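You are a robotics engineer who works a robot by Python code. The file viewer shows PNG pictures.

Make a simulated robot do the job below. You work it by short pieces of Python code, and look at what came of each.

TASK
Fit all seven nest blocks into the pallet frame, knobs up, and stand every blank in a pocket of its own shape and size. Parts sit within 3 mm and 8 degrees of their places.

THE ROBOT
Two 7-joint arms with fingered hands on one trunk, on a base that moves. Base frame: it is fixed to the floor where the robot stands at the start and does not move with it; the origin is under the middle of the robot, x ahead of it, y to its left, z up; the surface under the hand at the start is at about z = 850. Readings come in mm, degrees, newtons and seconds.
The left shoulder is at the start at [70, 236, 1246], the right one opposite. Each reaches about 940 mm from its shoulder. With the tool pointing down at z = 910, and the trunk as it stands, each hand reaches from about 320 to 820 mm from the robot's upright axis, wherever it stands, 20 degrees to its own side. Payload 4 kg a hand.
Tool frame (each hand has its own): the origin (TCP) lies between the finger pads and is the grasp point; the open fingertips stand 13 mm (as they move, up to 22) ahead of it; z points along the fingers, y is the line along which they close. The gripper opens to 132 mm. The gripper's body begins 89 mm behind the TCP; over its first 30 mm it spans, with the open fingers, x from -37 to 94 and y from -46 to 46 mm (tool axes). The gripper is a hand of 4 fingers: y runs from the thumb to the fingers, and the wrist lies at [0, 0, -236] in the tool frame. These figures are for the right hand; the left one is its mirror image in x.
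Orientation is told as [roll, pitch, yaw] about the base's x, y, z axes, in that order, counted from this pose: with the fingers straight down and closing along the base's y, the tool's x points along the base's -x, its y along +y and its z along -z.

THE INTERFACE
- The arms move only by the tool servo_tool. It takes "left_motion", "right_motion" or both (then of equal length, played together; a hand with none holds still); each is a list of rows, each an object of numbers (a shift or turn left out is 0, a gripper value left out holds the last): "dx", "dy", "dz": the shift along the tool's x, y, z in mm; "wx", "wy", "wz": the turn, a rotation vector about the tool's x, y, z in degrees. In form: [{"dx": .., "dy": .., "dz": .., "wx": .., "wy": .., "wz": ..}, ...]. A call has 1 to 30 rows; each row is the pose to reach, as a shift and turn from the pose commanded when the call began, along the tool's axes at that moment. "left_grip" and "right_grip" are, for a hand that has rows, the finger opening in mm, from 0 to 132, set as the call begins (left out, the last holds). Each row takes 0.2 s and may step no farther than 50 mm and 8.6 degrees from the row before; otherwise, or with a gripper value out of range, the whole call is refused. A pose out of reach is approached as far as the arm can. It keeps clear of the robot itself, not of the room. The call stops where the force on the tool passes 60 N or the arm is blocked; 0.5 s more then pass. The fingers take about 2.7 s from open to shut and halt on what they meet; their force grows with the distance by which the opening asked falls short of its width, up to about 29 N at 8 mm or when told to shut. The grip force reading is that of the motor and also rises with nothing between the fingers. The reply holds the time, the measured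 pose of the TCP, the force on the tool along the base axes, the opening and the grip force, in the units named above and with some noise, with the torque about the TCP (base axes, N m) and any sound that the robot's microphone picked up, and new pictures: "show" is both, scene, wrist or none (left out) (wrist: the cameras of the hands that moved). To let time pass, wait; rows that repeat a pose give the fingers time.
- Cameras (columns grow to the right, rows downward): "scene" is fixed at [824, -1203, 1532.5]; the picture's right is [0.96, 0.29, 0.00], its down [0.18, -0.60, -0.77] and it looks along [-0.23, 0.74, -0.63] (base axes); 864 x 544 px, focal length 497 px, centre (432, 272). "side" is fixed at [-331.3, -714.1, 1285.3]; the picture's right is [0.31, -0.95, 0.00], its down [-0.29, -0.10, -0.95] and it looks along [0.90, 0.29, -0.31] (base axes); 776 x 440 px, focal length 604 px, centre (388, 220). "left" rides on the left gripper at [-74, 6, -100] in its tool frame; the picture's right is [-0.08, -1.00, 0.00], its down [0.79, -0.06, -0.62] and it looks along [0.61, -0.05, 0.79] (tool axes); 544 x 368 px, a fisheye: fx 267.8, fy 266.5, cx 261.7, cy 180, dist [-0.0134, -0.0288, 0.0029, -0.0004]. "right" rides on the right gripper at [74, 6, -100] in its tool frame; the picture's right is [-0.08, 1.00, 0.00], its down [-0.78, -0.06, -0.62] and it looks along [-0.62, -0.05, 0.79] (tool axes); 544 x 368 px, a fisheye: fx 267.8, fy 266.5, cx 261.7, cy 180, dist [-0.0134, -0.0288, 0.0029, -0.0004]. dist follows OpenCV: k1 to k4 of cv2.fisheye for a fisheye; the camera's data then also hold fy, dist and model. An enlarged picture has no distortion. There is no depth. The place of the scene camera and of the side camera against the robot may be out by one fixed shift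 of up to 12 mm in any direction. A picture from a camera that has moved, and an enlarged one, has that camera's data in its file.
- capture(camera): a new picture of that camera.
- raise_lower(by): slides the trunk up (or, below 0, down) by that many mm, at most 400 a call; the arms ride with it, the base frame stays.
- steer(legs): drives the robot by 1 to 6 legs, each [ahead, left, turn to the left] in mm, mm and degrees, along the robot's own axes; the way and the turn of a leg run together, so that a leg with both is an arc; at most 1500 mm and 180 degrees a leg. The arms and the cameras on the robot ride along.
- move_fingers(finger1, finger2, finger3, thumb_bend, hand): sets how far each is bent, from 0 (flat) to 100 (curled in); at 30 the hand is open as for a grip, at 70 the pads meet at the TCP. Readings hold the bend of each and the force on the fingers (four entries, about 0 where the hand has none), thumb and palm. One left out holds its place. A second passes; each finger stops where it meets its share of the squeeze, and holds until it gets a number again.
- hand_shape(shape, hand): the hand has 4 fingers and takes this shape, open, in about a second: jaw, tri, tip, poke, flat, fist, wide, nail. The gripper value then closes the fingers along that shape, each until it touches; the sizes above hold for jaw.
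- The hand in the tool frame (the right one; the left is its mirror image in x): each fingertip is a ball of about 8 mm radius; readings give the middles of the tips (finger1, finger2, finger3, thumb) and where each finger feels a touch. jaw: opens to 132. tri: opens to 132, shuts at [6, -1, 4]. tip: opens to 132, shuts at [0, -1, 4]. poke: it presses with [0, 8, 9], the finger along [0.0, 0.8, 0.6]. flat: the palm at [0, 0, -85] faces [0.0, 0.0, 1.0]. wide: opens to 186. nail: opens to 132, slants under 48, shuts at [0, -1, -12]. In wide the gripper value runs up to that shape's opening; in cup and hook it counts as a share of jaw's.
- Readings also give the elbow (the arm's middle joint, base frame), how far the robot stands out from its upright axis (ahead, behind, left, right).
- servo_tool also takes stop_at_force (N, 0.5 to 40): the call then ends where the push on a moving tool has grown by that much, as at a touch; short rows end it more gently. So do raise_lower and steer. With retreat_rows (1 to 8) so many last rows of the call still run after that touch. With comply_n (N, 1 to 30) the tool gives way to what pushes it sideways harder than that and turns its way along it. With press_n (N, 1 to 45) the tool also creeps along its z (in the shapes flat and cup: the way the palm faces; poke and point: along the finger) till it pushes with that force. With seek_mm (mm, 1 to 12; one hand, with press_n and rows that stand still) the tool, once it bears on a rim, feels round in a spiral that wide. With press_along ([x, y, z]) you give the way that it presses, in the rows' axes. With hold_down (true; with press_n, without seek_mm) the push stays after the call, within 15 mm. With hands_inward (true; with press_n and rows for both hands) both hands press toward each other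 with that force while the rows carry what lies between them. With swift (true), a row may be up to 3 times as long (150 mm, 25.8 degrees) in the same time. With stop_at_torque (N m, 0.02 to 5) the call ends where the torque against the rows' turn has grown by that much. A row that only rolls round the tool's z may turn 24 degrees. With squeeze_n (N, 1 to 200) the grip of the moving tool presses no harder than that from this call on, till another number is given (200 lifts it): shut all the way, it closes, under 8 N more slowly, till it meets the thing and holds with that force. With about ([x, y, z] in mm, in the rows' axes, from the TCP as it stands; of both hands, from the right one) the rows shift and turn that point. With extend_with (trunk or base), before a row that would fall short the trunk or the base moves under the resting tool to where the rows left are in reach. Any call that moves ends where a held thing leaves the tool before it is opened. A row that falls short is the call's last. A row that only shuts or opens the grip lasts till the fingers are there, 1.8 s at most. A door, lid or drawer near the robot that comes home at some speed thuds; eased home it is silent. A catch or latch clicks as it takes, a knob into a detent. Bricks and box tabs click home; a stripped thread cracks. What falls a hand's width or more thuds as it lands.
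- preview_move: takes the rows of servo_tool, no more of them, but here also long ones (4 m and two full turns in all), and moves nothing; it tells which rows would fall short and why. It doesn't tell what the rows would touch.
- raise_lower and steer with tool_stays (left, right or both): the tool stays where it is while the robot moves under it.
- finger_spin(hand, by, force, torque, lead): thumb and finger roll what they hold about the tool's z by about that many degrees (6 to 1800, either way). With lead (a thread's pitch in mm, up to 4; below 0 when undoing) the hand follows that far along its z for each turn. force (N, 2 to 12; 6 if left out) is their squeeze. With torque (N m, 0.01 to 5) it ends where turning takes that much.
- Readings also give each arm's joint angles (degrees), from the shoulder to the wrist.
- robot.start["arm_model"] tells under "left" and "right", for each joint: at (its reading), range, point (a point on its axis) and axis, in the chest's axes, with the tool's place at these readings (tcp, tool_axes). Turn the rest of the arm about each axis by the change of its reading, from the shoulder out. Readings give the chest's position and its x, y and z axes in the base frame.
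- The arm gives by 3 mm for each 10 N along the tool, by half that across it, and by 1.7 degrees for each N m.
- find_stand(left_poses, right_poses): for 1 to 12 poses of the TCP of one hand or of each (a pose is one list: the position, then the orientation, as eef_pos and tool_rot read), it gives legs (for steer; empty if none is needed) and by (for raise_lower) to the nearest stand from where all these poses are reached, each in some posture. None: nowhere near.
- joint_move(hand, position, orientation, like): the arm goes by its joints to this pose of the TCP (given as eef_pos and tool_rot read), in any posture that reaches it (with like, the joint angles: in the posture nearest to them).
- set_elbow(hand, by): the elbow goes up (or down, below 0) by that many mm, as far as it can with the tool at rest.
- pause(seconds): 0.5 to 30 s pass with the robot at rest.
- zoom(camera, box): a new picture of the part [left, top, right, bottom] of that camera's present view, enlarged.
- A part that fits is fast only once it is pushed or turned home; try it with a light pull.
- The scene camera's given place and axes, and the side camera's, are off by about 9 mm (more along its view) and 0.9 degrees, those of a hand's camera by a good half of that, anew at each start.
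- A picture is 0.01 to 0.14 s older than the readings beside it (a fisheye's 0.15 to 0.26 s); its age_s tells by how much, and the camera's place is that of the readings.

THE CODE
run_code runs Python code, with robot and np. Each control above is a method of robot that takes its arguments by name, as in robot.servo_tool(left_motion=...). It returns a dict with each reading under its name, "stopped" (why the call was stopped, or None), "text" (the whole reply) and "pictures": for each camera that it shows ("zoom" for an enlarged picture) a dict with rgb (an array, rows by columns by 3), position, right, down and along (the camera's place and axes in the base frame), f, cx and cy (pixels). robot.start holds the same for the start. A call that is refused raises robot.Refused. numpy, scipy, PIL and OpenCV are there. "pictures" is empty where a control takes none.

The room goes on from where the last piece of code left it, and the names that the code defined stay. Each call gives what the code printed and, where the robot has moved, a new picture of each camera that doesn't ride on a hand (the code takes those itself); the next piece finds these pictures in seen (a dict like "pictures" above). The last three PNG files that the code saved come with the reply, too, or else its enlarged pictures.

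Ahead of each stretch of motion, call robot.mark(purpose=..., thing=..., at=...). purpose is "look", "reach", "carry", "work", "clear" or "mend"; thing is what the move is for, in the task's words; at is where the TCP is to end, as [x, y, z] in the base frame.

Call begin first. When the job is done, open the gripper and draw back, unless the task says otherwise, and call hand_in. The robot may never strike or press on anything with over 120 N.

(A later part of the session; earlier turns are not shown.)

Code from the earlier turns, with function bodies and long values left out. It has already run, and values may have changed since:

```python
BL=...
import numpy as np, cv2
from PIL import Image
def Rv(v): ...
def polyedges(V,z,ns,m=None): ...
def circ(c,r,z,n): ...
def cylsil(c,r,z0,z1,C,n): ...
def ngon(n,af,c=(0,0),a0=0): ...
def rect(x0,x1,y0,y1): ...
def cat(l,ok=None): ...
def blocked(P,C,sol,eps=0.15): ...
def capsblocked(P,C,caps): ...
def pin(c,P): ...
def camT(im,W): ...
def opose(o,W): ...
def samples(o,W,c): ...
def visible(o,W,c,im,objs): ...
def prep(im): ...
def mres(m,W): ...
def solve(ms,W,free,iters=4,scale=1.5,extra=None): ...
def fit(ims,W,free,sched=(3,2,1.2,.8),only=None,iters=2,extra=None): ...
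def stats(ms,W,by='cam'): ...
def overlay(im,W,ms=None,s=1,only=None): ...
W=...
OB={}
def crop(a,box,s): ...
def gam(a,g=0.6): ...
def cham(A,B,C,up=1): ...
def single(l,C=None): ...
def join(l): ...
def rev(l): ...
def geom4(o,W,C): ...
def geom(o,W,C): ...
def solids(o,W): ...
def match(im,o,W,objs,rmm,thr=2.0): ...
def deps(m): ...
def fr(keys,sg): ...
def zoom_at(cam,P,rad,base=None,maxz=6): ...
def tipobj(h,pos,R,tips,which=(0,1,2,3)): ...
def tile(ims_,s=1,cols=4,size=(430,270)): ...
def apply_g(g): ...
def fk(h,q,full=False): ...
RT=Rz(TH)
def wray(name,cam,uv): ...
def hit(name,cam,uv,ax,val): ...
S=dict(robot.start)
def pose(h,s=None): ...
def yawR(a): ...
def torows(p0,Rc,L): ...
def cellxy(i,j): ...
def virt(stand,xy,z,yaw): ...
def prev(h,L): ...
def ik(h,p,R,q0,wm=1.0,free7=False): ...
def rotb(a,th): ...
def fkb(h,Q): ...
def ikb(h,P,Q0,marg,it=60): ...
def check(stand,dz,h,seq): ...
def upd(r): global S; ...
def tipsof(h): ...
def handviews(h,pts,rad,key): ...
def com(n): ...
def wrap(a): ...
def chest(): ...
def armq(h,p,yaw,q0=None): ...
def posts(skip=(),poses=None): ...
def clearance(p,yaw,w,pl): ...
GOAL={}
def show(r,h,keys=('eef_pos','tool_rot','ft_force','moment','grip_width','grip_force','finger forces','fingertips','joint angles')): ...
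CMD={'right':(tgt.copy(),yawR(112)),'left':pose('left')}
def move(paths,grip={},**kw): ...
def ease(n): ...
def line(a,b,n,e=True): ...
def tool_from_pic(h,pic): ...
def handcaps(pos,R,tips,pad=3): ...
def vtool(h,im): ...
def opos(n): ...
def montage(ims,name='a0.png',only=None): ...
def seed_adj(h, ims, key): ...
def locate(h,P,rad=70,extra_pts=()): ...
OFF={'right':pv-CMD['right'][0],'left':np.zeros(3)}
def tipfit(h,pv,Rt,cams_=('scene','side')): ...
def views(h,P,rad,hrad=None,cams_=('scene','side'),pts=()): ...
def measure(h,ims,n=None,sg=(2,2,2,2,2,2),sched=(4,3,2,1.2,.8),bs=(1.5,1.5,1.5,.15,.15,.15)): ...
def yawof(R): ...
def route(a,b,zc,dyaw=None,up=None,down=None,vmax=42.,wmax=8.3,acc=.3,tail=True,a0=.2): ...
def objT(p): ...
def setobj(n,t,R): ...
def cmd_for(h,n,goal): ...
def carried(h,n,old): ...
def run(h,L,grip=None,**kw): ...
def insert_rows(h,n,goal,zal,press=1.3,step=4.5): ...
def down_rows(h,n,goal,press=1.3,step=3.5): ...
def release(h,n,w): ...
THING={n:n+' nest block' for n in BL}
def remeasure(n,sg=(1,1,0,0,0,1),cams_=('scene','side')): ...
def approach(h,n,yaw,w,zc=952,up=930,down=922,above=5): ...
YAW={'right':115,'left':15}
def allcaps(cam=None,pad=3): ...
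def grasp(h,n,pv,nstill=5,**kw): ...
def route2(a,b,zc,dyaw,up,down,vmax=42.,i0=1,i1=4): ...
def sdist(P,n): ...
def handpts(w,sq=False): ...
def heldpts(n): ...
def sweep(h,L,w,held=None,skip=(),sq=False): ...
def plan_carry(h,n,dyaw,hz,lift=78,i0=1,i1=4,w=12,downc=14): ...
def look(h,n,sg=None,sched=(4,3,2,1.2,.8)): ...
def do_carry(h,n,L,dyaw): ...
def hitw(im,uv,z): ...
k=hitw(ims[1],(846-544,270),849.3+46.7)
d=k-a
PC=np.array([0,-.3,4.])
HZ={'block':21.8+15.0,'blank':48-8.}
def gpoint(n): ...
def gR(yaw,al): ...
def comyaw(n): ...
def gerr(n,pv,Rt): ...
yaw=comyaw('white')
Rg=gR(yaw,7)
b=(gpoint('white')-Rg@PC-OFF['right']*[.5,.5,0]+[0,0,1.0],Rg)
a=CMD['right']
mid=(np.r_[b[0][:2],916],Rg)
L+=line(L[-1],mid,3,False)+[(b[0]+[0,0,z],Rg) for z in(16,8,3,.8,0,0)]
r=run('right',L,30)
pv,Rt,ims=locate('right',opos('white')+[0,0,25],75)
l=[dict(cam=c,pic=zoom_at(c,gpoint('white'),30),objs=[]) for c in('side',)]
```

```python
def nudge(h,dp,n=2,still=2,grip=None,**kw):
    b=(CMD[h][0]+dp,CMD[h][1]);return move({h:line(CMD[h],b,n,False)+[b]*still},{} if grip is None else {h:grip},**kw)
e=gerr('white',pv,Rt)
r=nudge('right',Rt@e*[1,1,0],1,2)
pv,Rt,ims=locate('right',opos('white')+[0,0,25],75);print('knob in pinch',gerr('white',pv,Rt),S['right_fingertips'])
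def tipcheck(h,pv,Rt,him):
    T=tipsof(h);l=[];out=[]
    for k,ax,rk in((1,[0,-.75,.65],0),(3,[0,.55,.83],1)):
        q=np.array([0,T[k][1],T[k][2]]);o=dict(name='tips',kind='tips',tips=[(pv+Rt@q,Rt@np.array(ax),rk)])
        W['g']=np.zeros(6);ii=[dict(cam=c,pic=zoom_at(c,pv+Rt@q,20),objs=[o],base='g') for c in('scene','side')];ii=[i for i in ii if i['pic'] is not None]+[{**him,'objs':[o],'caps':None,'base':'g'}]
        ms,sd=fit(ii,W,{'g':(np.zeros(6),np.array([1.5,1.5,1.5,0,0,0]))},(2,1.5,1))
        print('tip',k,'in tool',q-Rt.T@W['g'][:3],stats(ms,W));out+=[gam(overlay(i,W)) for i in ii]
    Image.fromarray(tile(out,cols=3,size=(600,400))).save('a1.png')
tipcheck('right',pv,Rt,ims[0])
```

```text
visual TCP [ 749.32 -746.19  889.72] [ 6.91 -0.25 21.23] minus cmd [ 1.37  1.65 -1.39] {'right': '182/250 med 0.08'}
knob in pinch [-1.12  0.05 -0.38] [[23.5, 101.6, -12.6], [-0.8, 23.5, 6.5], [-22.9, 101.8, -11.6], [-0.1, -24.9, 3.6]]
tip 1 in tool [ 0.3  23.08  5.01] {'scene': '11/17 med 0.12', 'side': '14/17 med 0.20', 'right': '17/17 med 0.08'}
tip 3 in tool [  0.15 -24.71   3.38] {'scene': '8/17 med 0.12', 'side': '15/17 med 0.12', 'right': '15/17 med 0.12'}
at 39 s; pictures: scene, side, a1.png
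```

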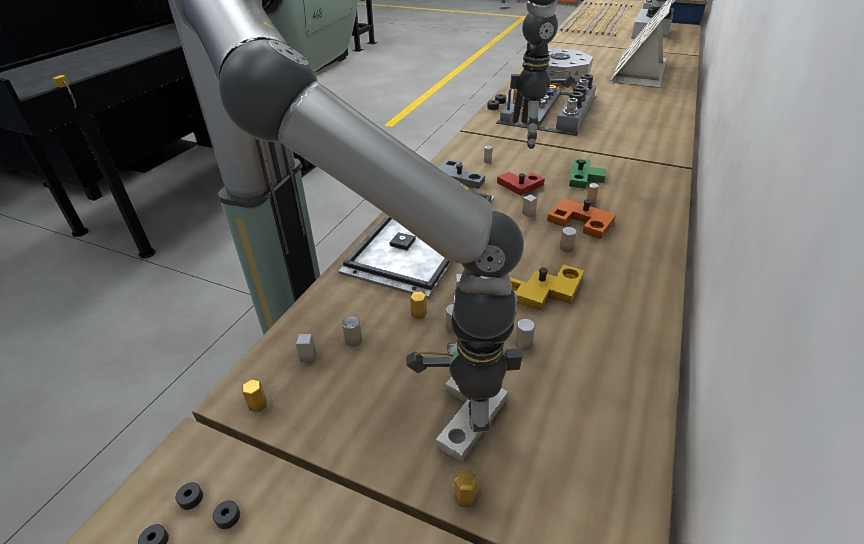

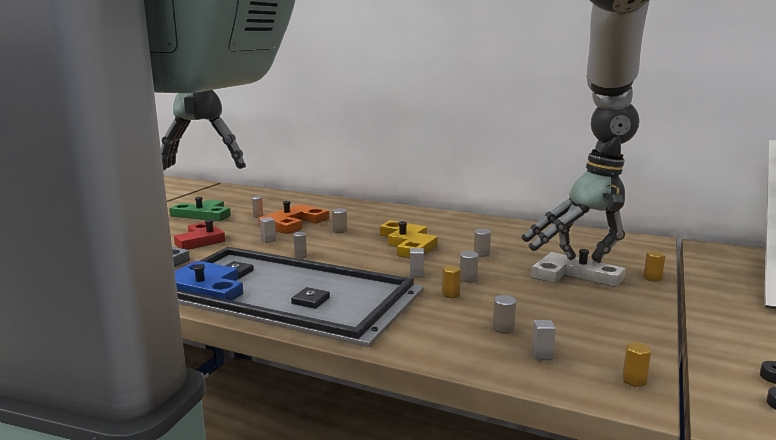

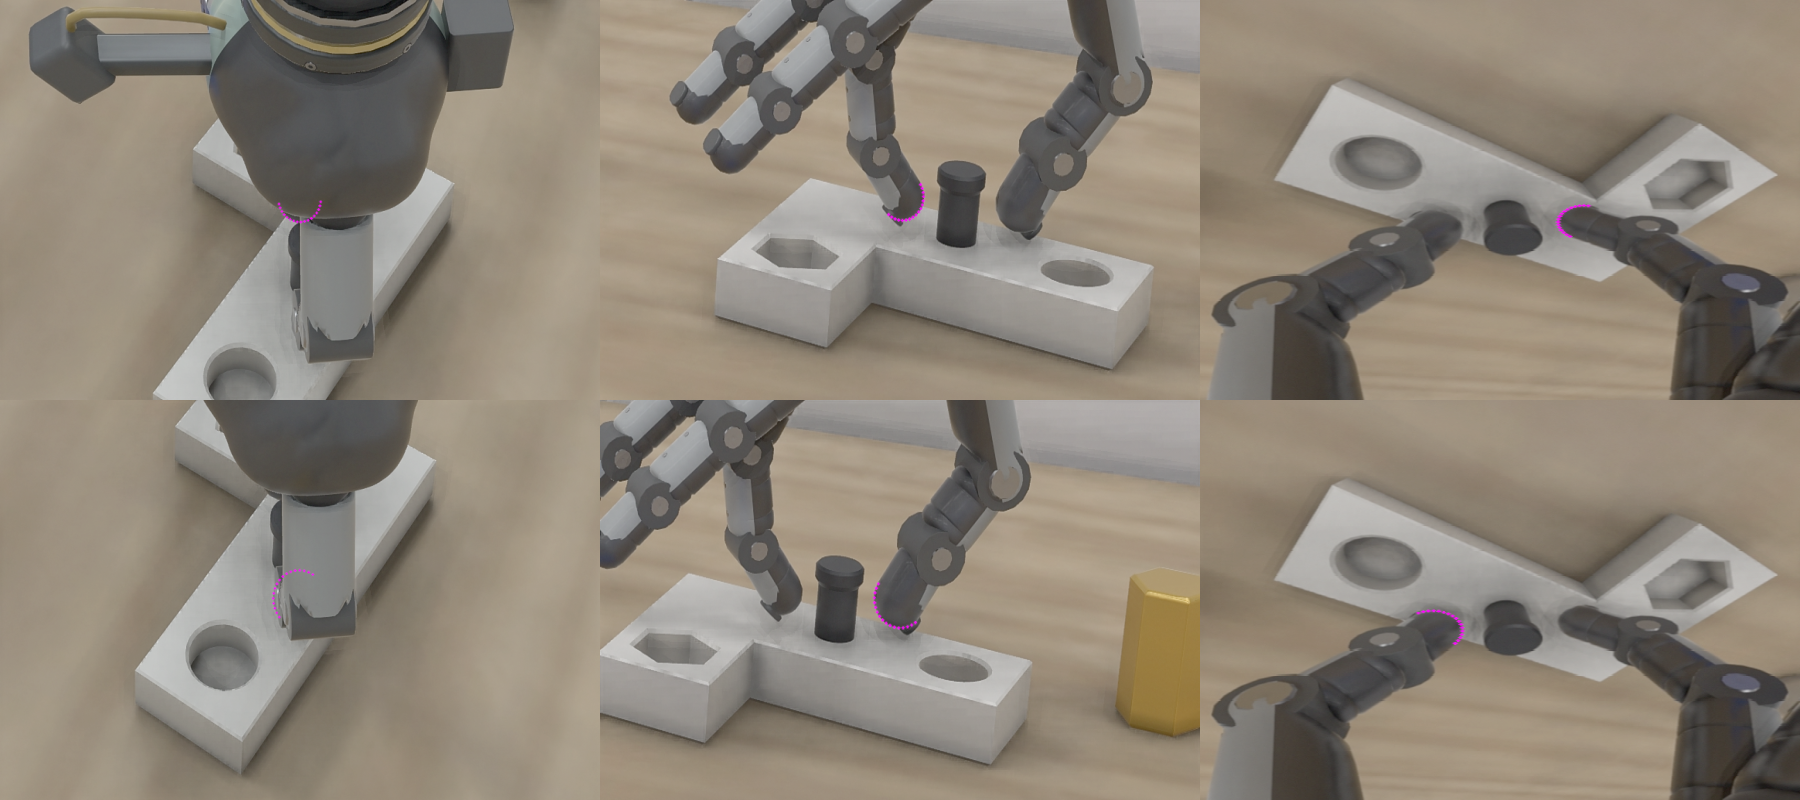

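```python
PC=np.array([.2,-.1,4.2])
def rep(h,pv): print('   reading-cmd',pose(h)[0]-CMD[h][0],'visual-reading',pv-pose(h)[0])
rep('right',pv)
e=gerr('white',pv,Rt)
r=nudge('right',.8*(Rt@e)*[1,1,0],1,2,grip=21)
pv,Rt,ims=locate('right',opos('white')+[0,0,25],75);print('knob in pinch',gerr('white',pv,Rt),S['right_fingertips']);rep('right',pv)
```

```text
reading-cmd [ 0.05  1.65 -0.5 ] visual-reading [ 1.32  0.01 -0.88]
visual TCP [ 749.8  -744.14  889.99] [ 6.9  -0.3  21.19] minus cmd [ 0.8   3.48 -1.12] {'right': '180/250 med 0.08'}
knob in pinch [-0.14 -1.91 -0.53] [[22.6, 102.9, -12.7], [-0.2, 18.9, 5.3], [-23.0, 103.2, -12.0], [-0.6, -19.8, 4.0]]
   reading-cmd [1.1  0.62 0.7 ] visual-reading [-0.3   2.86 -1.81]
at 40 s; pictures: scene, side, 279_zoom.png
```

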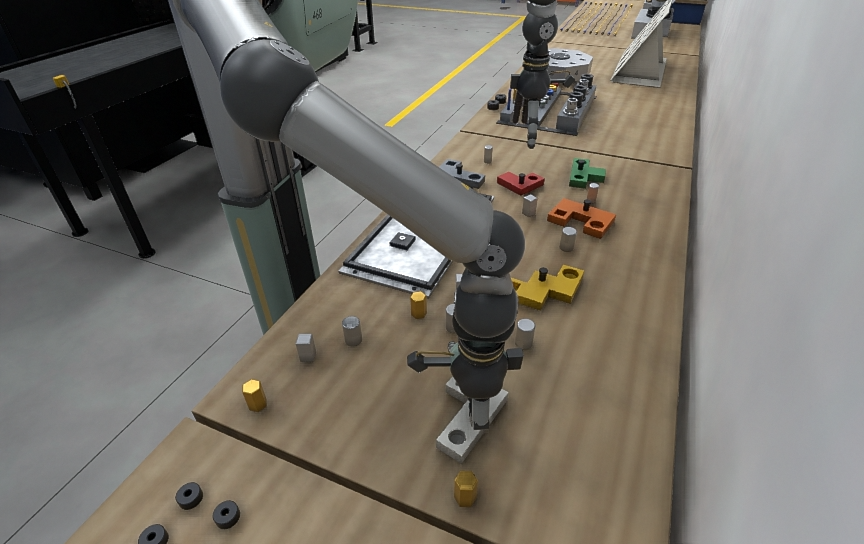

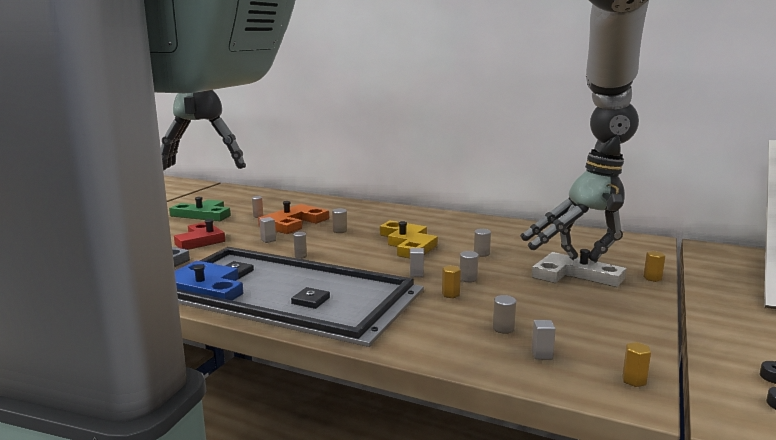

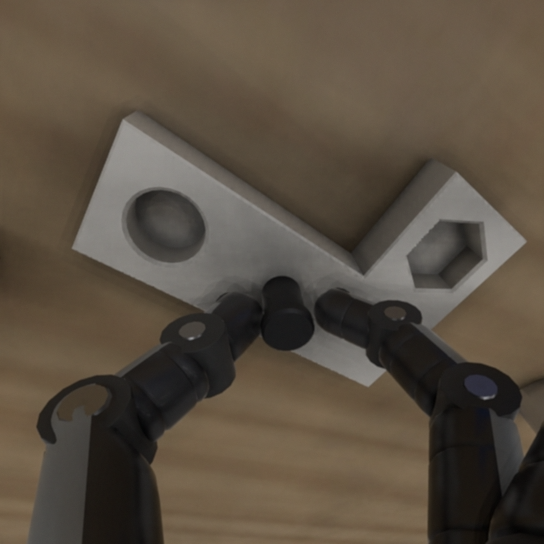

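```python
print(S['right_ft_force'],S['right_finger forces'])
ims=views('right',opos('white')+[0,0,25],70,80);pv,Rt,ms=measure('right',ims,'white',(2,2,1,1,1,2));print('knob in pinch',gerr('white',pv,Rt));rep('right',pv)
p=zoom_at('side',gpoint('white'),20);Image.fromarray(gam(crop(p['rgb'],(190,90,590,340),3.5))).save('a0.png')
```

```text
[-0.6, 0.4, -0.4] [0.0, 0.1, 0.0, 0.0, 0.0, 0.1]
vTCP [ 750.26 -745.66  889.98] [ 6.88 -0.31 21.19] -cmd [ 1.26  1.96 -1.12]
white [ 750.82 -747.1     0.04    0.02   -0.04  -18.62] sd [0.06 0.05 0.05 0.05 0.1  0.05] {'right': '178/250 med 0.10', 'scene': '106/135 med 0.05', 'side': '185/238 med 0.04'}
knob in pinch [-0.15 -1.89 -0.57]
   reading-cmd [1.1  0.62 0.7 ] visual-reading [ 0.16  1.34 -1.82]
at 40 s; pictures: a0.png
```

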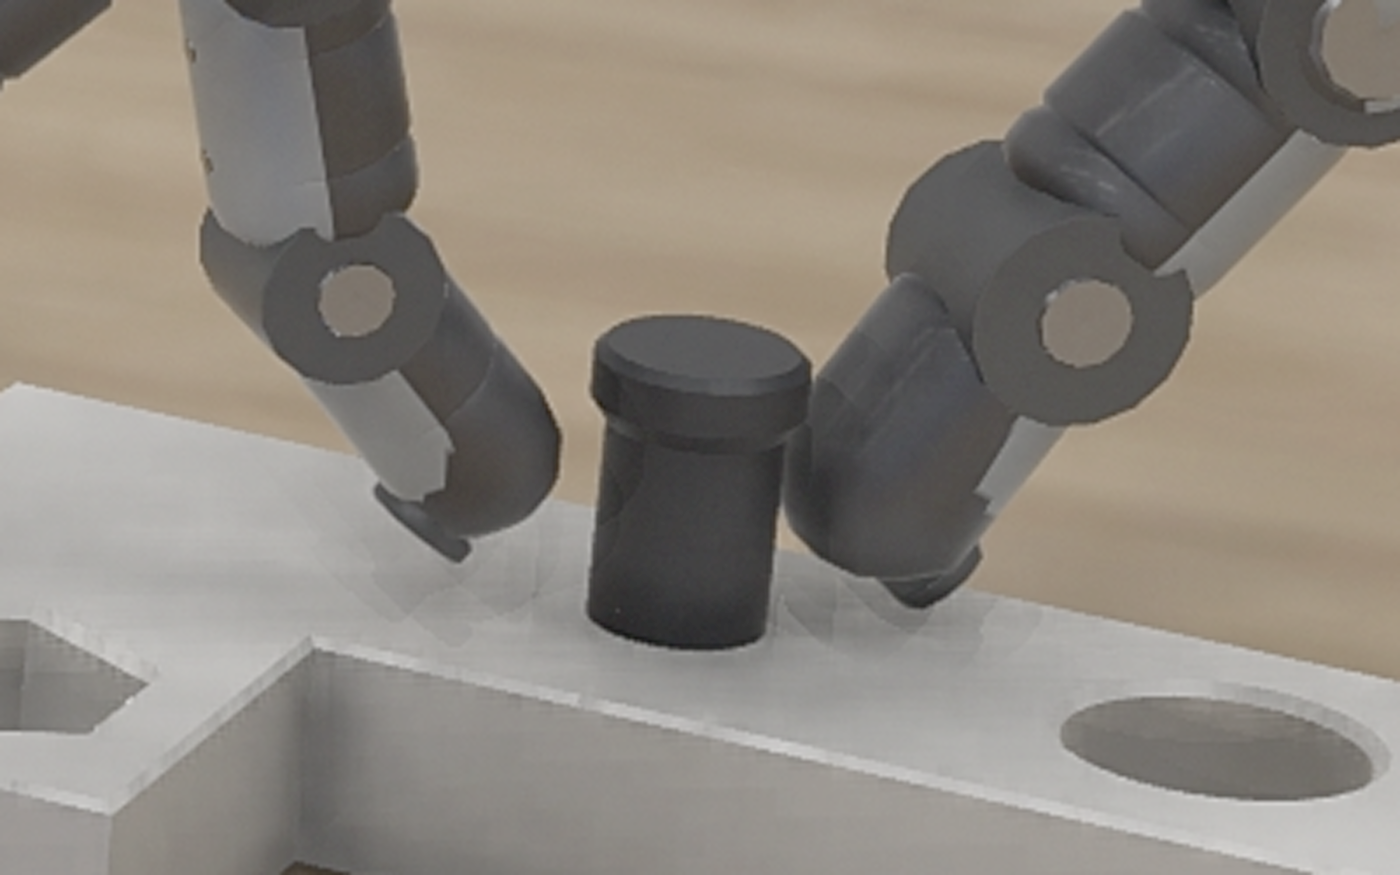

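```python
r=move({'right':[CMD['right']]},{'right':0},squeeze_n=16);show(r,'right')
ims=views('right',opos('white')+[0,0,25],70,80);pv,Rt,ms=measure('right',ims,'white',(2,2,1,1,1,2));print('knob in pinch',gerr('white',pv,Rt));rep('right',pv)
p=zoom_at('side',gpoint('white'),20);Image.fromarray(gam(crop(p['rgb'],(190,90,590,340),3.5))).save('a0.png')
```

```text
t 41.5 stopped: None | eef_pos [750.1, -746.8, 891.0] | tool_rot [7.1, -0.2, 21.2] | ft_force [0.9, 0.7, -0.4] | moment [-0.03, 0.02, 0.0] | grip_width 9.3 | grip_force 16.1 | finger forces [0.0, 15.3, 0.0, 0.0, 15.3, 0.1] | fingertips [[22.5, 92.0, -4.2], [-0.4, 12.4, 4.6], [-22.8, 90.1, -2.3], [-0.4, -13.7, 3.2]] | joint angles [79.3, 50.7, -115.0, 58.2, -58.4, 17.6, -9.4]
   ['right_touch: [-, [0.1, 7.1, 4.0], -, [-1.4, -8.1, 4.4]]', "right joints allow a turn about the tool's z of: [200.0, -180.0]"]
vTCP [ 750.22 -745.54  889.37] [ 6.88 -0.24 21.24] -cmd [ 1.22  2.08 -1.73]
white [ 750.03 -745.2     0.06    0.01   -0.05  -17.41] sd [0.06 0.05 0.05 0.05 0.1  0.05] {'right': '166/226 med 0.09', 'scene': '108/138 med 0.05', 'side': '177/222 med 0.05'}
knob in pinch [-0.11  0.1  -0.96]
   reading-cmd [ 1.1   0.82 -0.1 ] visual-reading [ 0.12  1.26 -1.63]
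at 41 s; pictures: scene, side, a0.png
```

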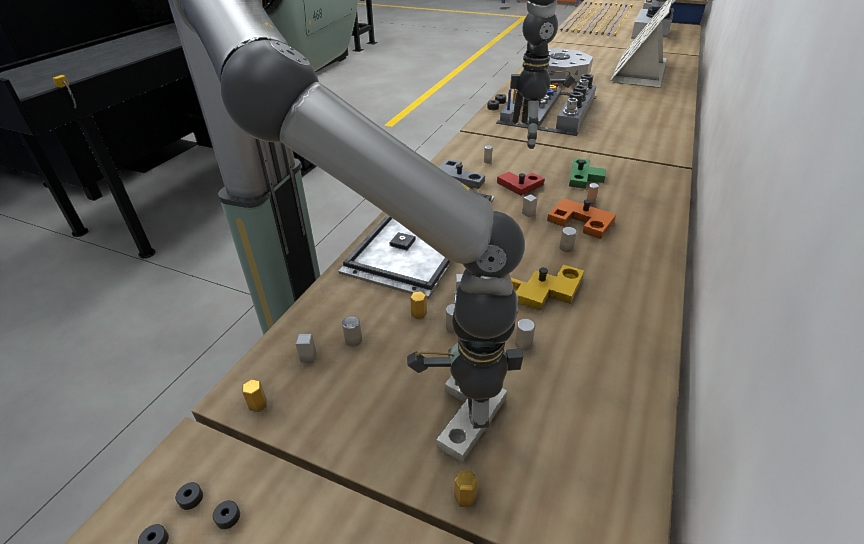

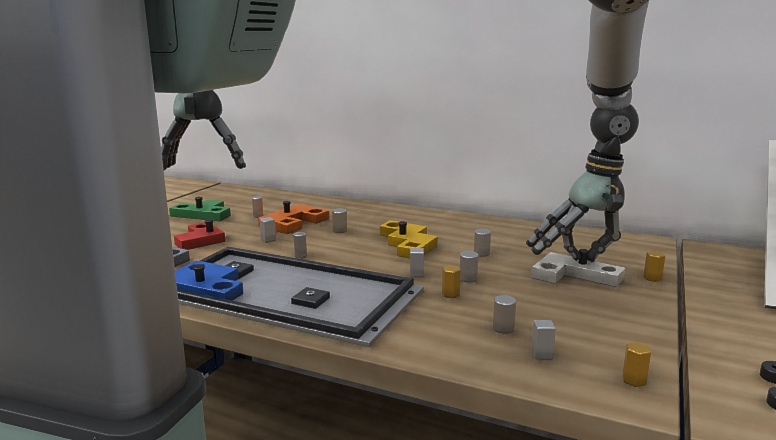

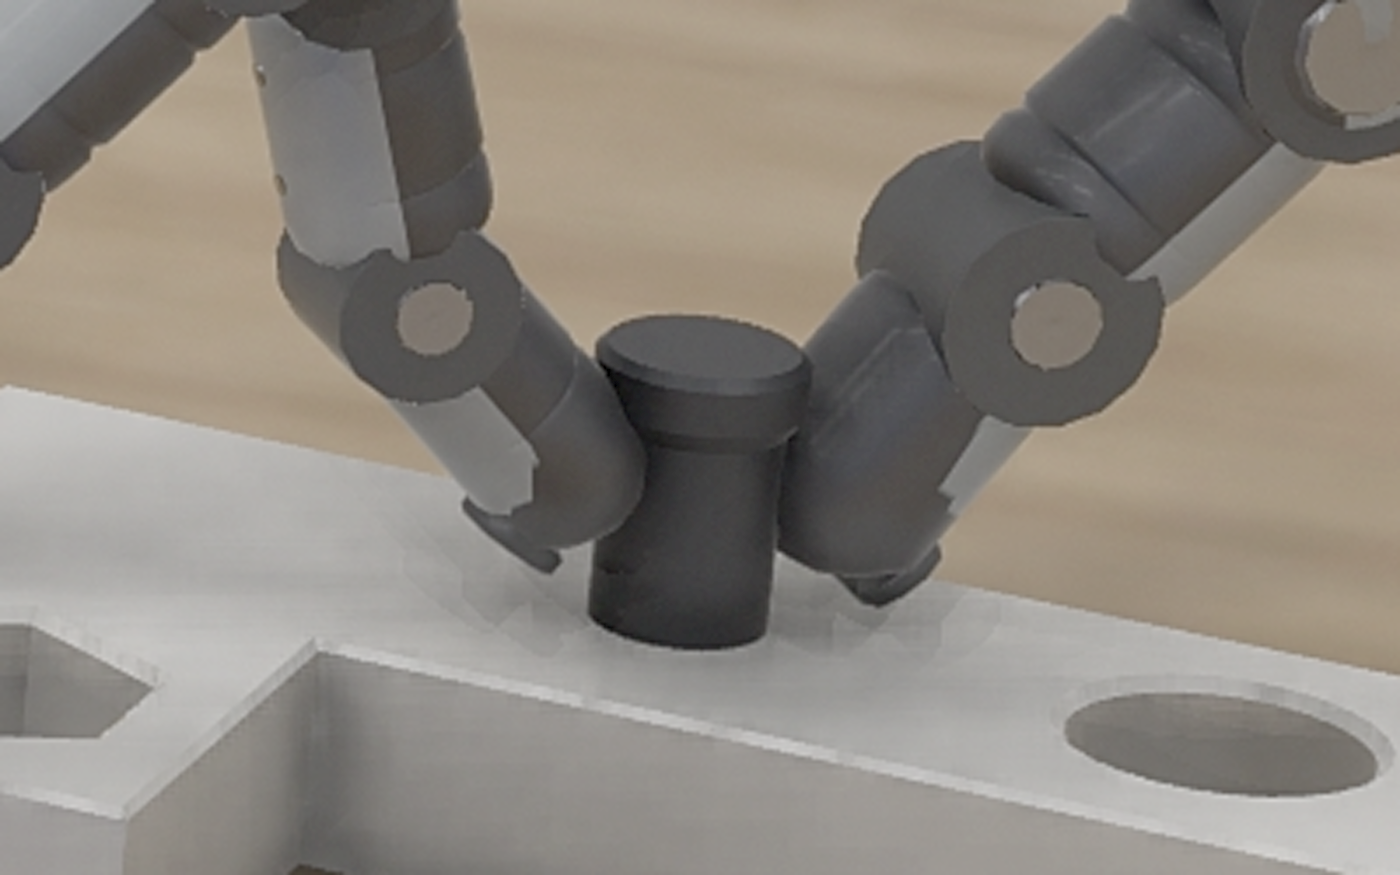

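```python
robot.mark(purpose='mend',thing='white nest block',at=[float(v) for v in CMD['right'][0]+[0,0,10]])
old=CMD['right'];r=move({'right':[(old[0]+[0,0,z],old[1]) for z in(2,5,8.5,10,10,10)]});show(r,'right');carried('right','white',old)
ims=views('right',opos('white')+[0,0,25],70,80);pv,Rt,ms=measure('right',ims,'white',(2,2,2,4,4,2),(6,5,4,3,2,1.2,.8));print('knob in pinch',gerr('white',pv,Rt));rep('right',pv);montage(ims)
```

```text
t 42.8 stopped: None | eef_pos [749.4, -746.3, 902.2] | tool_rot [7.0, -0.2, 21.2] | ft_force [-0.1, -0.6, -2.4] | moment [-0.03, -0.06, -0.03] | grip_width 8.7 | grip_force 15.6 | finger forces [0.0, 15.5, 0.0, 0.0, 15.3, 0.0] | fingertips [[23.1, 78.3, 3.5], [-0.4, 12.4, 4.6], [-23.0, 78.4, 2.4], [-0.4, -13.7, 3.2]] | joint angles [80.6, 51.6, -114.7, 59.7, -59.6, 17.1, -9.3]
   ['right_touch: [-, [-0.4, 7.4, 3.8], -, [-1.1, -6.7, 4.0]]', "right joints allow a turn about the tool's z of: [200.0, -180.0]"]
vTCP [ 750.22 -746.13  899.77] [ 6.83 -0.28 21.18] -cmd [ 1.22  1.49 -1.33]
white [ 750.09 -746.     10.31   -0.68   -0.39  -17.01] sd [0.06 0.05 0.05 0.05 0.1  0.05] {'right': '168/222 med 0.07', 'scene': '110/142 med 0.04', 'side': '177/216 med 0.04'}
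knob in pinch [-0.03  0.36 -0.78]
   reading-cmd [0.4  1.32 1.1 ] visual-reading [ 0.82  0.17 -2.43]
at 43 s; pictures: scene, side, a0.png
```

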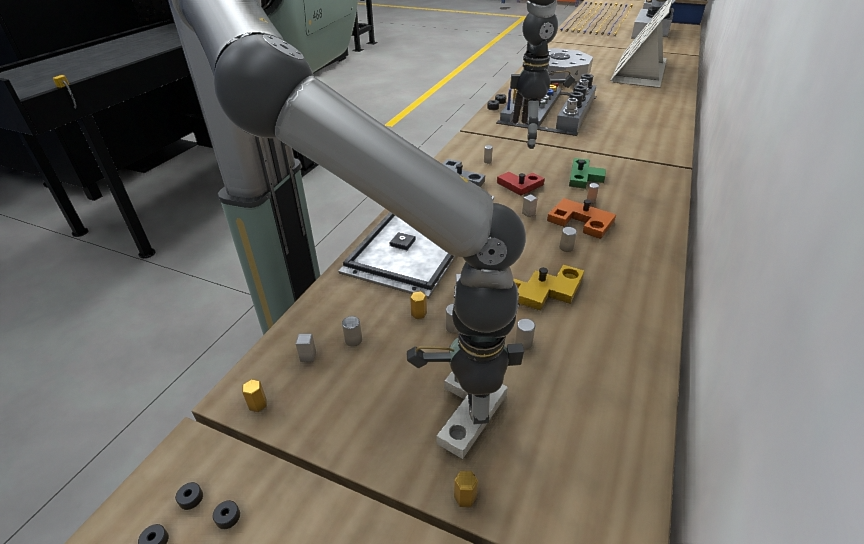

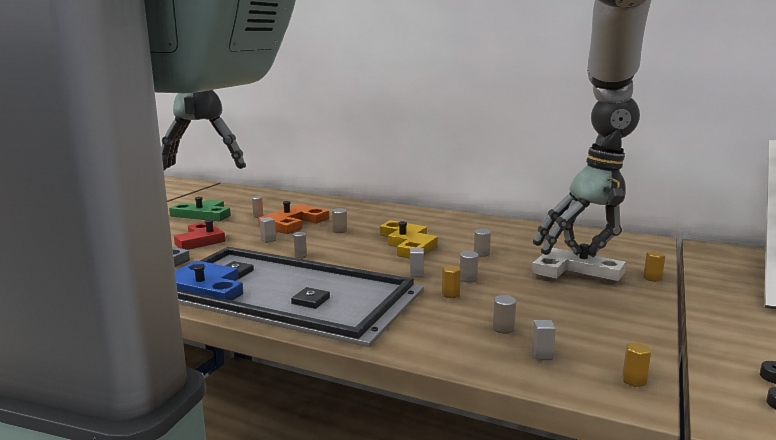

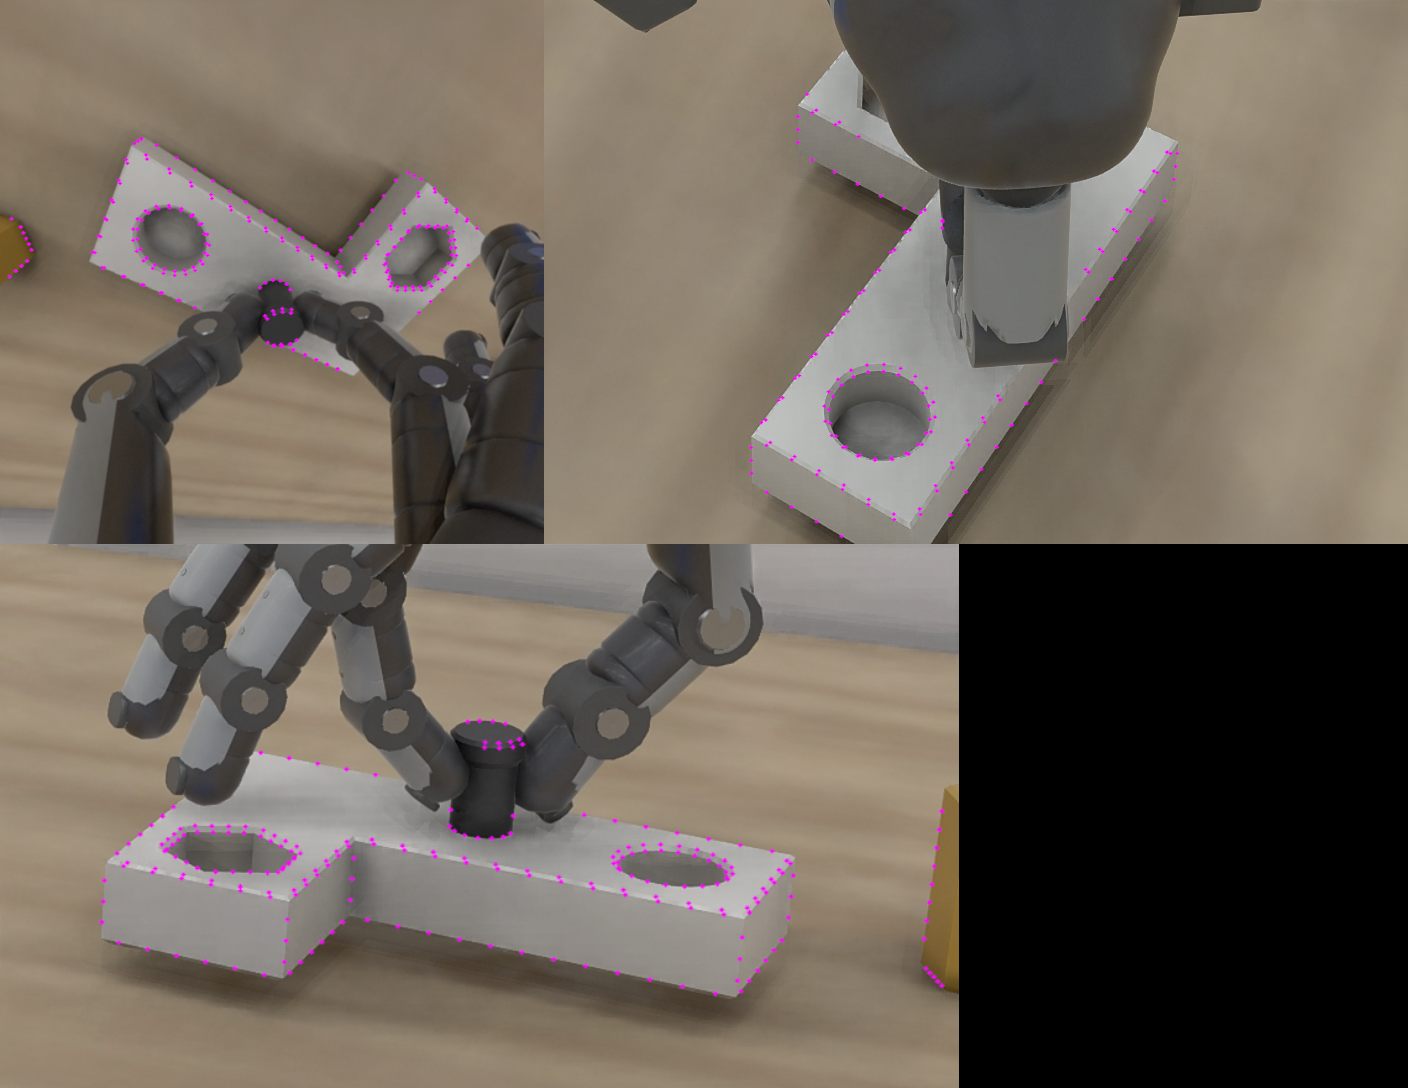

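```python
def do_carry(h,n,L,dyaw):
    old=CMD[h];robot.mark(purpose='carry',thing=THING[n],at=[float(v) for v in cmd_for(h,n,GOAL[n])[0]])
    r=run(h,L);show(r,h,('eef_pos','tool_rot','ft_force','grip_width','finger forces','fingertips','joint angles'))
    if r['stopped']:raise RuntimeError(r['stopped'])
    YAW[h]+=dyaw;carried(h,n,old)
    return look(h,n)
def look(h,n,sg=None,sched=(4,3,2,1.2,.8)):
    global pv,Rt
    blk=n in BL
    if sg is None:sg=(2,2,2,2,2,2 if blk or OB[n]['t'] in 'QH' else 0)
    ims=views(h,opos(n)+[0,0,15],75 if blk else 45,90 if blk else 60);pv,Rt,ms=measure(h,ims,n,sg,sched);OFF[h]=pv-CMD[h][0]
    print('in pinch',gerr(n,pv,Rt),'reading-cmd',pose(h)[0]-CMD[h][0])
    if n in GOAL:
        e=W['p_'+n]-GOAL[n];e[5]=wrap(e[5]);e[:2]=(RT.T@np.r_[e[:2],0])[:2];print('err (frame axes)',e)
    return ims
dy=(GOAL['white'][5]-W['p_white'][5])%360
L=plan_carry('right','white',dy,17,lift=62,i0=0)
ims=do_carry('right','white',L,dy);montage(ims)
```

```text
rows 28 turn 191 [(5.3, 'frame', 'held', 26), (25.1, 'h3', 'held', 11), (25.5, 'c5', 'held', 12), (25.7, 'c7', 'held', 11)] every row is in reach
t 49.3 stopped: None | eef_pos [434.7, -368.5, 914.1] | tool_rot [7.9, 0.2, -148.0] | ft_force [0.1, 0.6, -3.4] | grip_width 8.5 | finger forces [0.0, 14.6, 0.1, 0.0, 14.2, 0.0] | fingertips [[22.8, 77.8, 2.7], [-0.4, 12.4, 4.6], [-23.0, 78.4, 2.4], [-0.4, -13.7, 3.2]] | joint angles [84.7, 0.0, -132.1, 132.9, -69.3, -31.0, -81.0]
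   ['right_touch: [-, [0.2, 8.2, 3.7], -, [-0.4, -7.1, 4.0]]', "right joints allow a turn about the tool's z of: [250.0, -90.0]"]
vTCP [ 434.48 -367.46  913.18] [   7.87    0.2  -147.91] -cmd [-0.18  1.5  -2.51]
white [ 435.21 -368.24   23.57   -0.12   -0.07  175.32] sd [0.07 0.07 0.05 0.05 0.08 0.06] {'right': '148/225 med 0.17', 'scene': '113/129 med 0.05', 'side': '159/192 med 0.05'}
in pinch [-0.    0.56 -0.59] reading-cmd [ 0.04  0.46 -1.59]
err (frame axes) [ 0.63  3.04 15.66 -0.12 -0.07  1.8 ]
at 49 s; pictures: scene, side, a0.png
```

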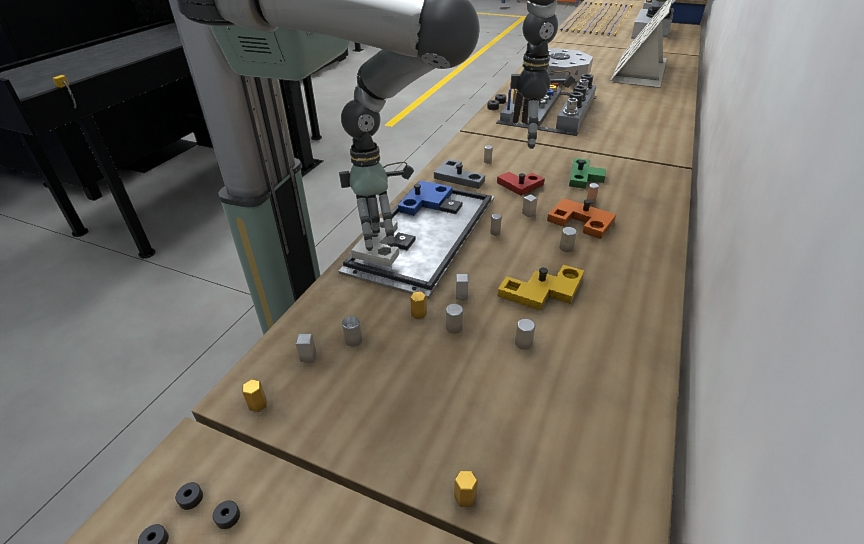

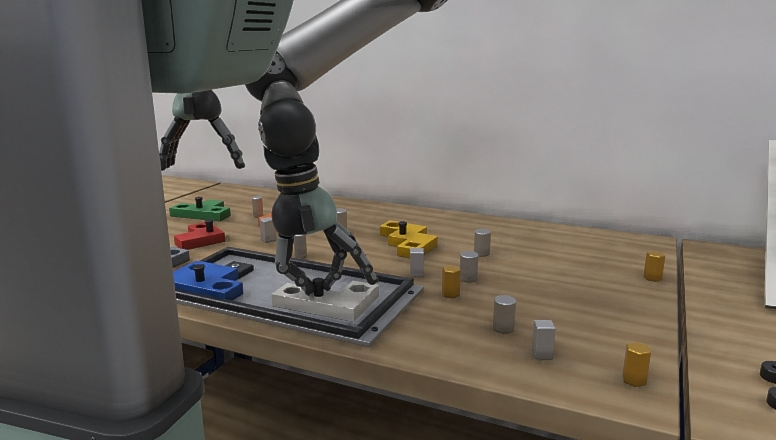

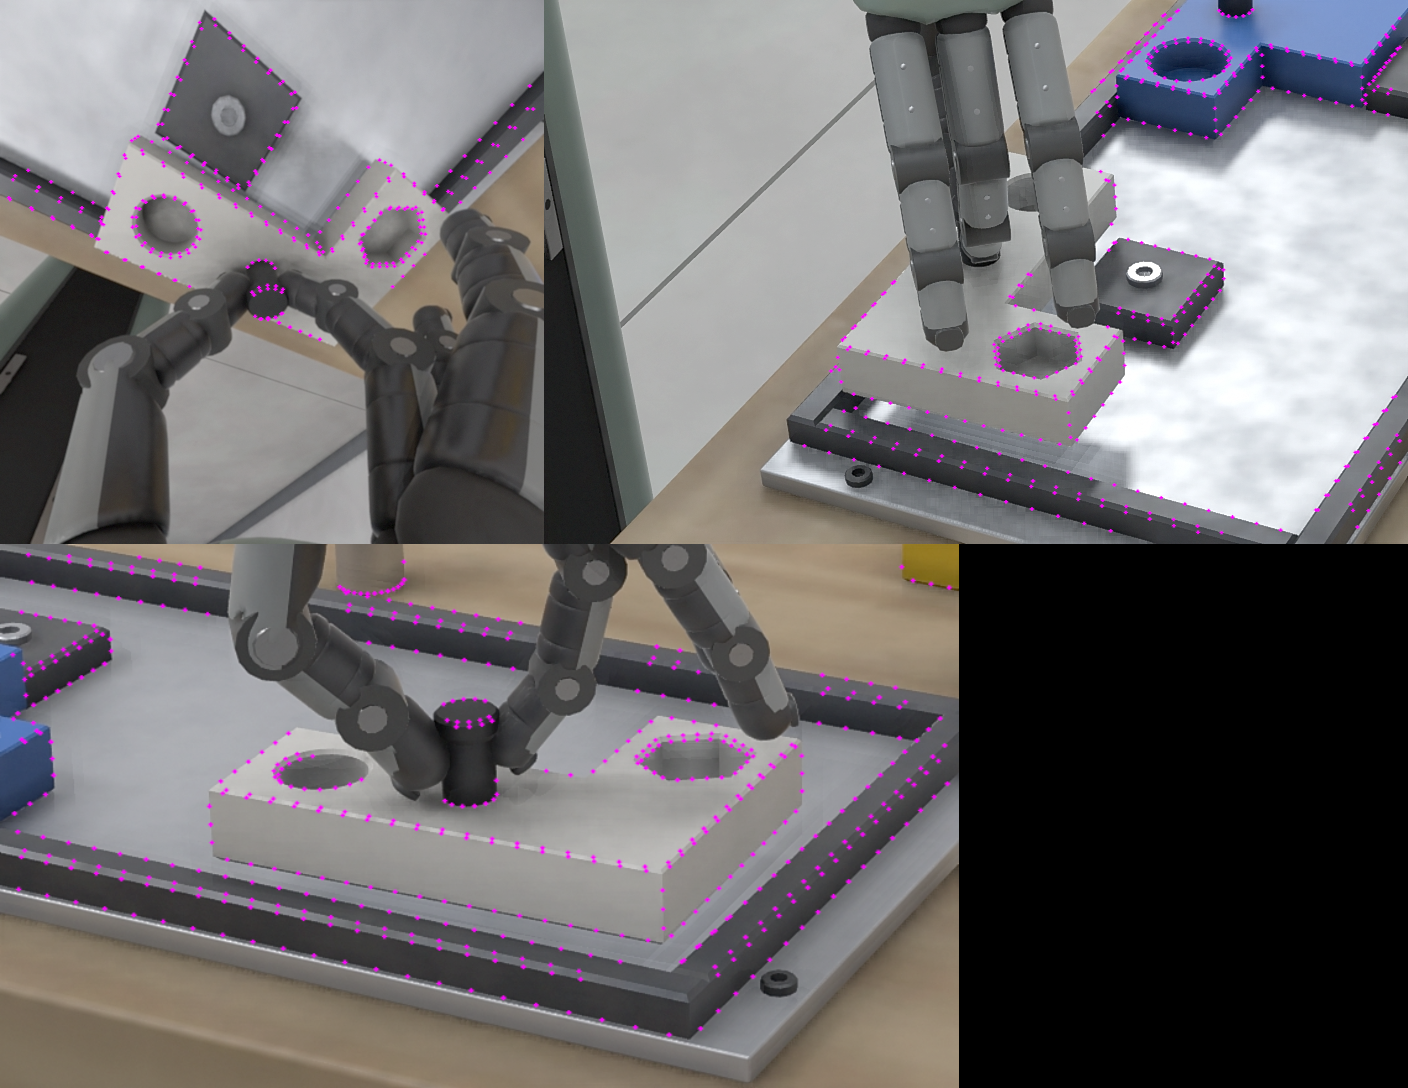

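```python
def align(h,n,z,gain=.85,dyaw=0,still=2):
    g=GOAL[n].copy();p=W['p_'+n];g[:2]=p[:2]+gain*(g[:2]-p[:2]);g[2]+=z;g[5]+=dyaw
    b=cmd_for(h,n,g);old=CMD[h];r=move({h:line(old,b,2,False)+[b]*still});show(r,h,('ft_force',));carried(h,n,old)
    if r['stopped']:raise RuntimeError(r['stopped'])
    return look(h,n)
ims=align('right','white',13.5,dyaw=-.3)
```

```text
t 50.2 stopped: None | ft_force [-0.7, 0.0, -2.6]
   ['right_touch: [-, [0.3, 7.7, 4.0], -, [-0.2, -6.3, 3.3]]', "right joints allow a turn about the tool's z of: [250.0, -90.0]"]
vTCP [ 435.17 -370.6   910.37] [   7.79   -0.08 -150.03] -cmd [ 1.31  0.94 -3.15]
white [ 435.74 -371.42   20.83   -0.29    0.44  173.58] sd [0.07 0.07 0.05 0.05 0.08 0.06] {'right': '148/221 med 0.12', 'scene': '120/134 med 0.05', 'side': '153/187 med 0.05'}
in pinch [ 0.23  0.6  -0.65] reading-cmd [ 0.54  1.14 -1.72]
err (frame axes) [ 1.52 -0.06 12.92 -0.29  0.44  0.06]
at 50 s; pictures: scene, side, 319_zoom.png, 321_zoom.png, 323_zoom.png
```

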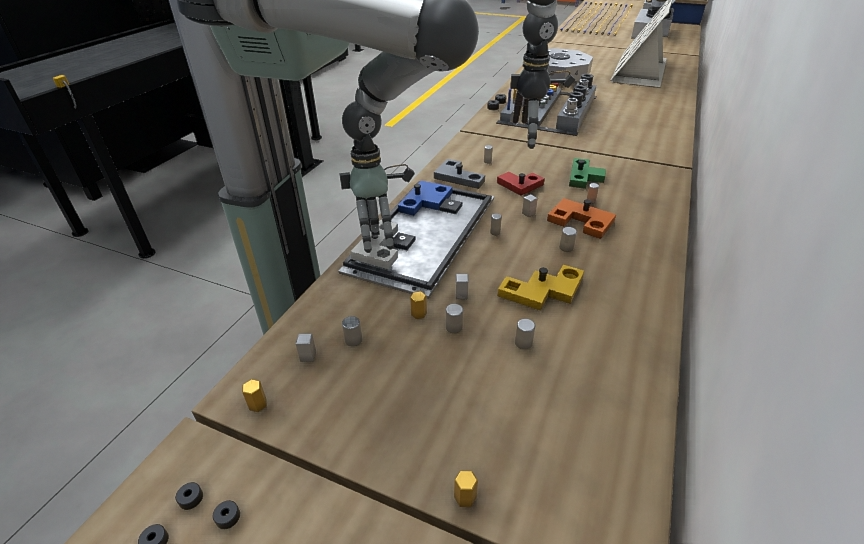

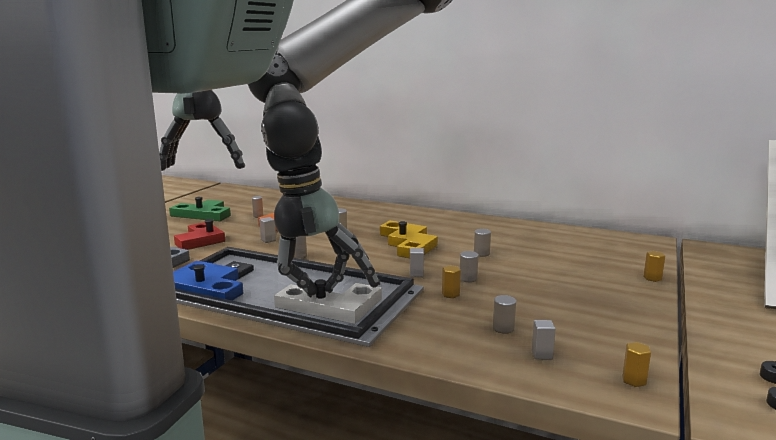

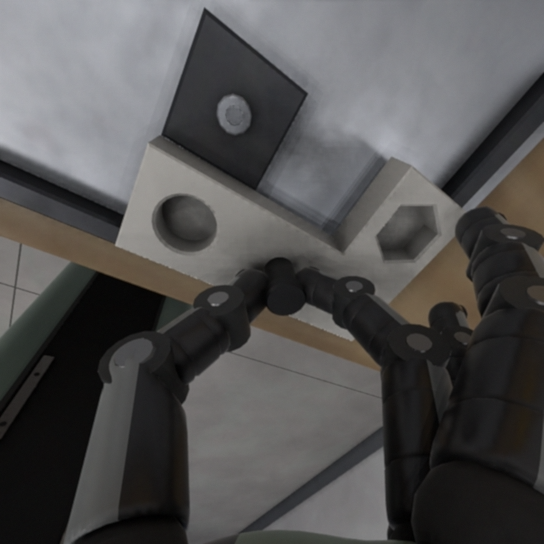

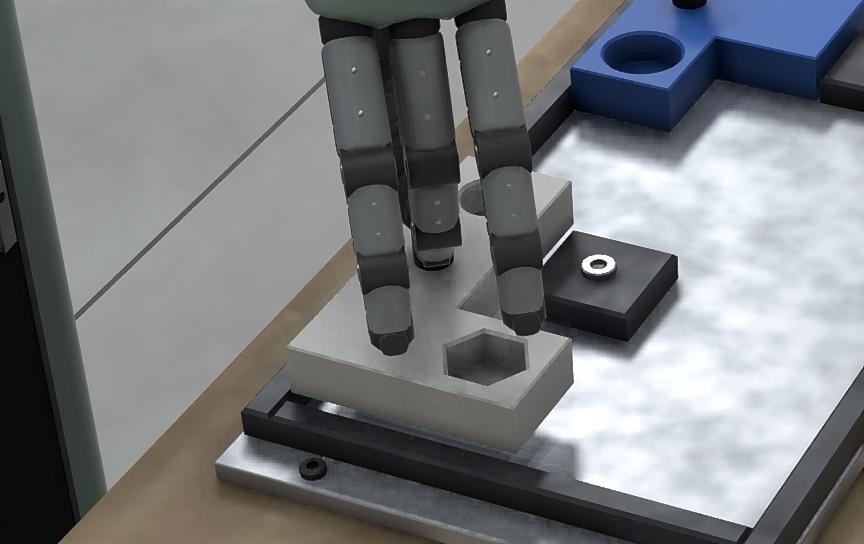

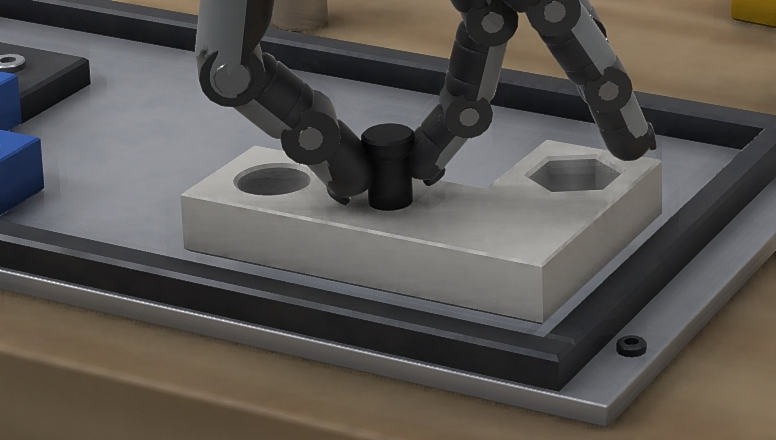

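```python
def seat(h,n,gain=.8,press=2.2,F=7,dyaw=0,tilt=.5,slow=3.):
    p=W['p_'+n];g=GOAL[n].copy();g[:2]=p[:2]+gain*(g[:2]-p[:2]);g[3:5]=p[3:5]*(1-tilt);g[5]+=dyaw;z0=p[2]-GOAL[n][2];g[2]=p[2]-.3
    a=cmd_for(h,n,g);zs=[z0-.3,z0-1.3];z=z0-1.3
    while z>3.5:z-=slow*(.6 if z>z0-5 else 1.2);zs.append(z)
    zs+=[v for v in(1.2,-.3) if v<zs[-1]-.5]+[-press*.7,-press,-press]
    L=[(a[0]+[0,0,z-(z0-.3)],a[1]) for z in zs];old=CMD[h]
    robot.mark(purpose='carry',thing=THING[n],at=[float(v) for v in L[-1][0]])
    r=move({h:L},stop_at_force=F);show(r,h,('ft_force','moment','finger forces'));carried(h,n,old);W['p_'+n][2]=max(W['p_'+n][2],GOAL[n][2])
    return look(h,n)
ims=seat('right','white',dyaw=-.3);montage(ims)
```

```text
t 52.6 stopped: None | ft_force [-1.4, -0.7, 0.8] | moment [0.06, 0.01, -0.01] | finger forces [0.0, 15.7, 0.0, 0.0, 15.4, 0.0]
   ['right_touch: [-, [0.2, 8.3, 4.3], -, [-0.3, -7.9, 4.4]]', "right joints allow a turn about the tool's z of: [250.0, -90.0]"]
vTCP [ 433.36 -369.43  897.17] [   7.85    0.3  -150.53] -cmd [ 0.87  2.02 -1.23]
white [ 434.18 -370.11    7.97    0.      0.01  173.41] sd [0.07 0.07 0.05 0.06 0.09 0.06] {'right': '137/214 med 0.15', 'scene': '103/117 med 0.03', 'side': '119/150 med 0.04'}
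in pinch [ 0.17  0.67 -0.99] reading-cmd [-0.29  2.85  1.21]
err (frame axes) [-0.18  1.07  0.06  0.    0.01 -0.1 ]
at 53 s; pictures: scene, side, a0.png
```

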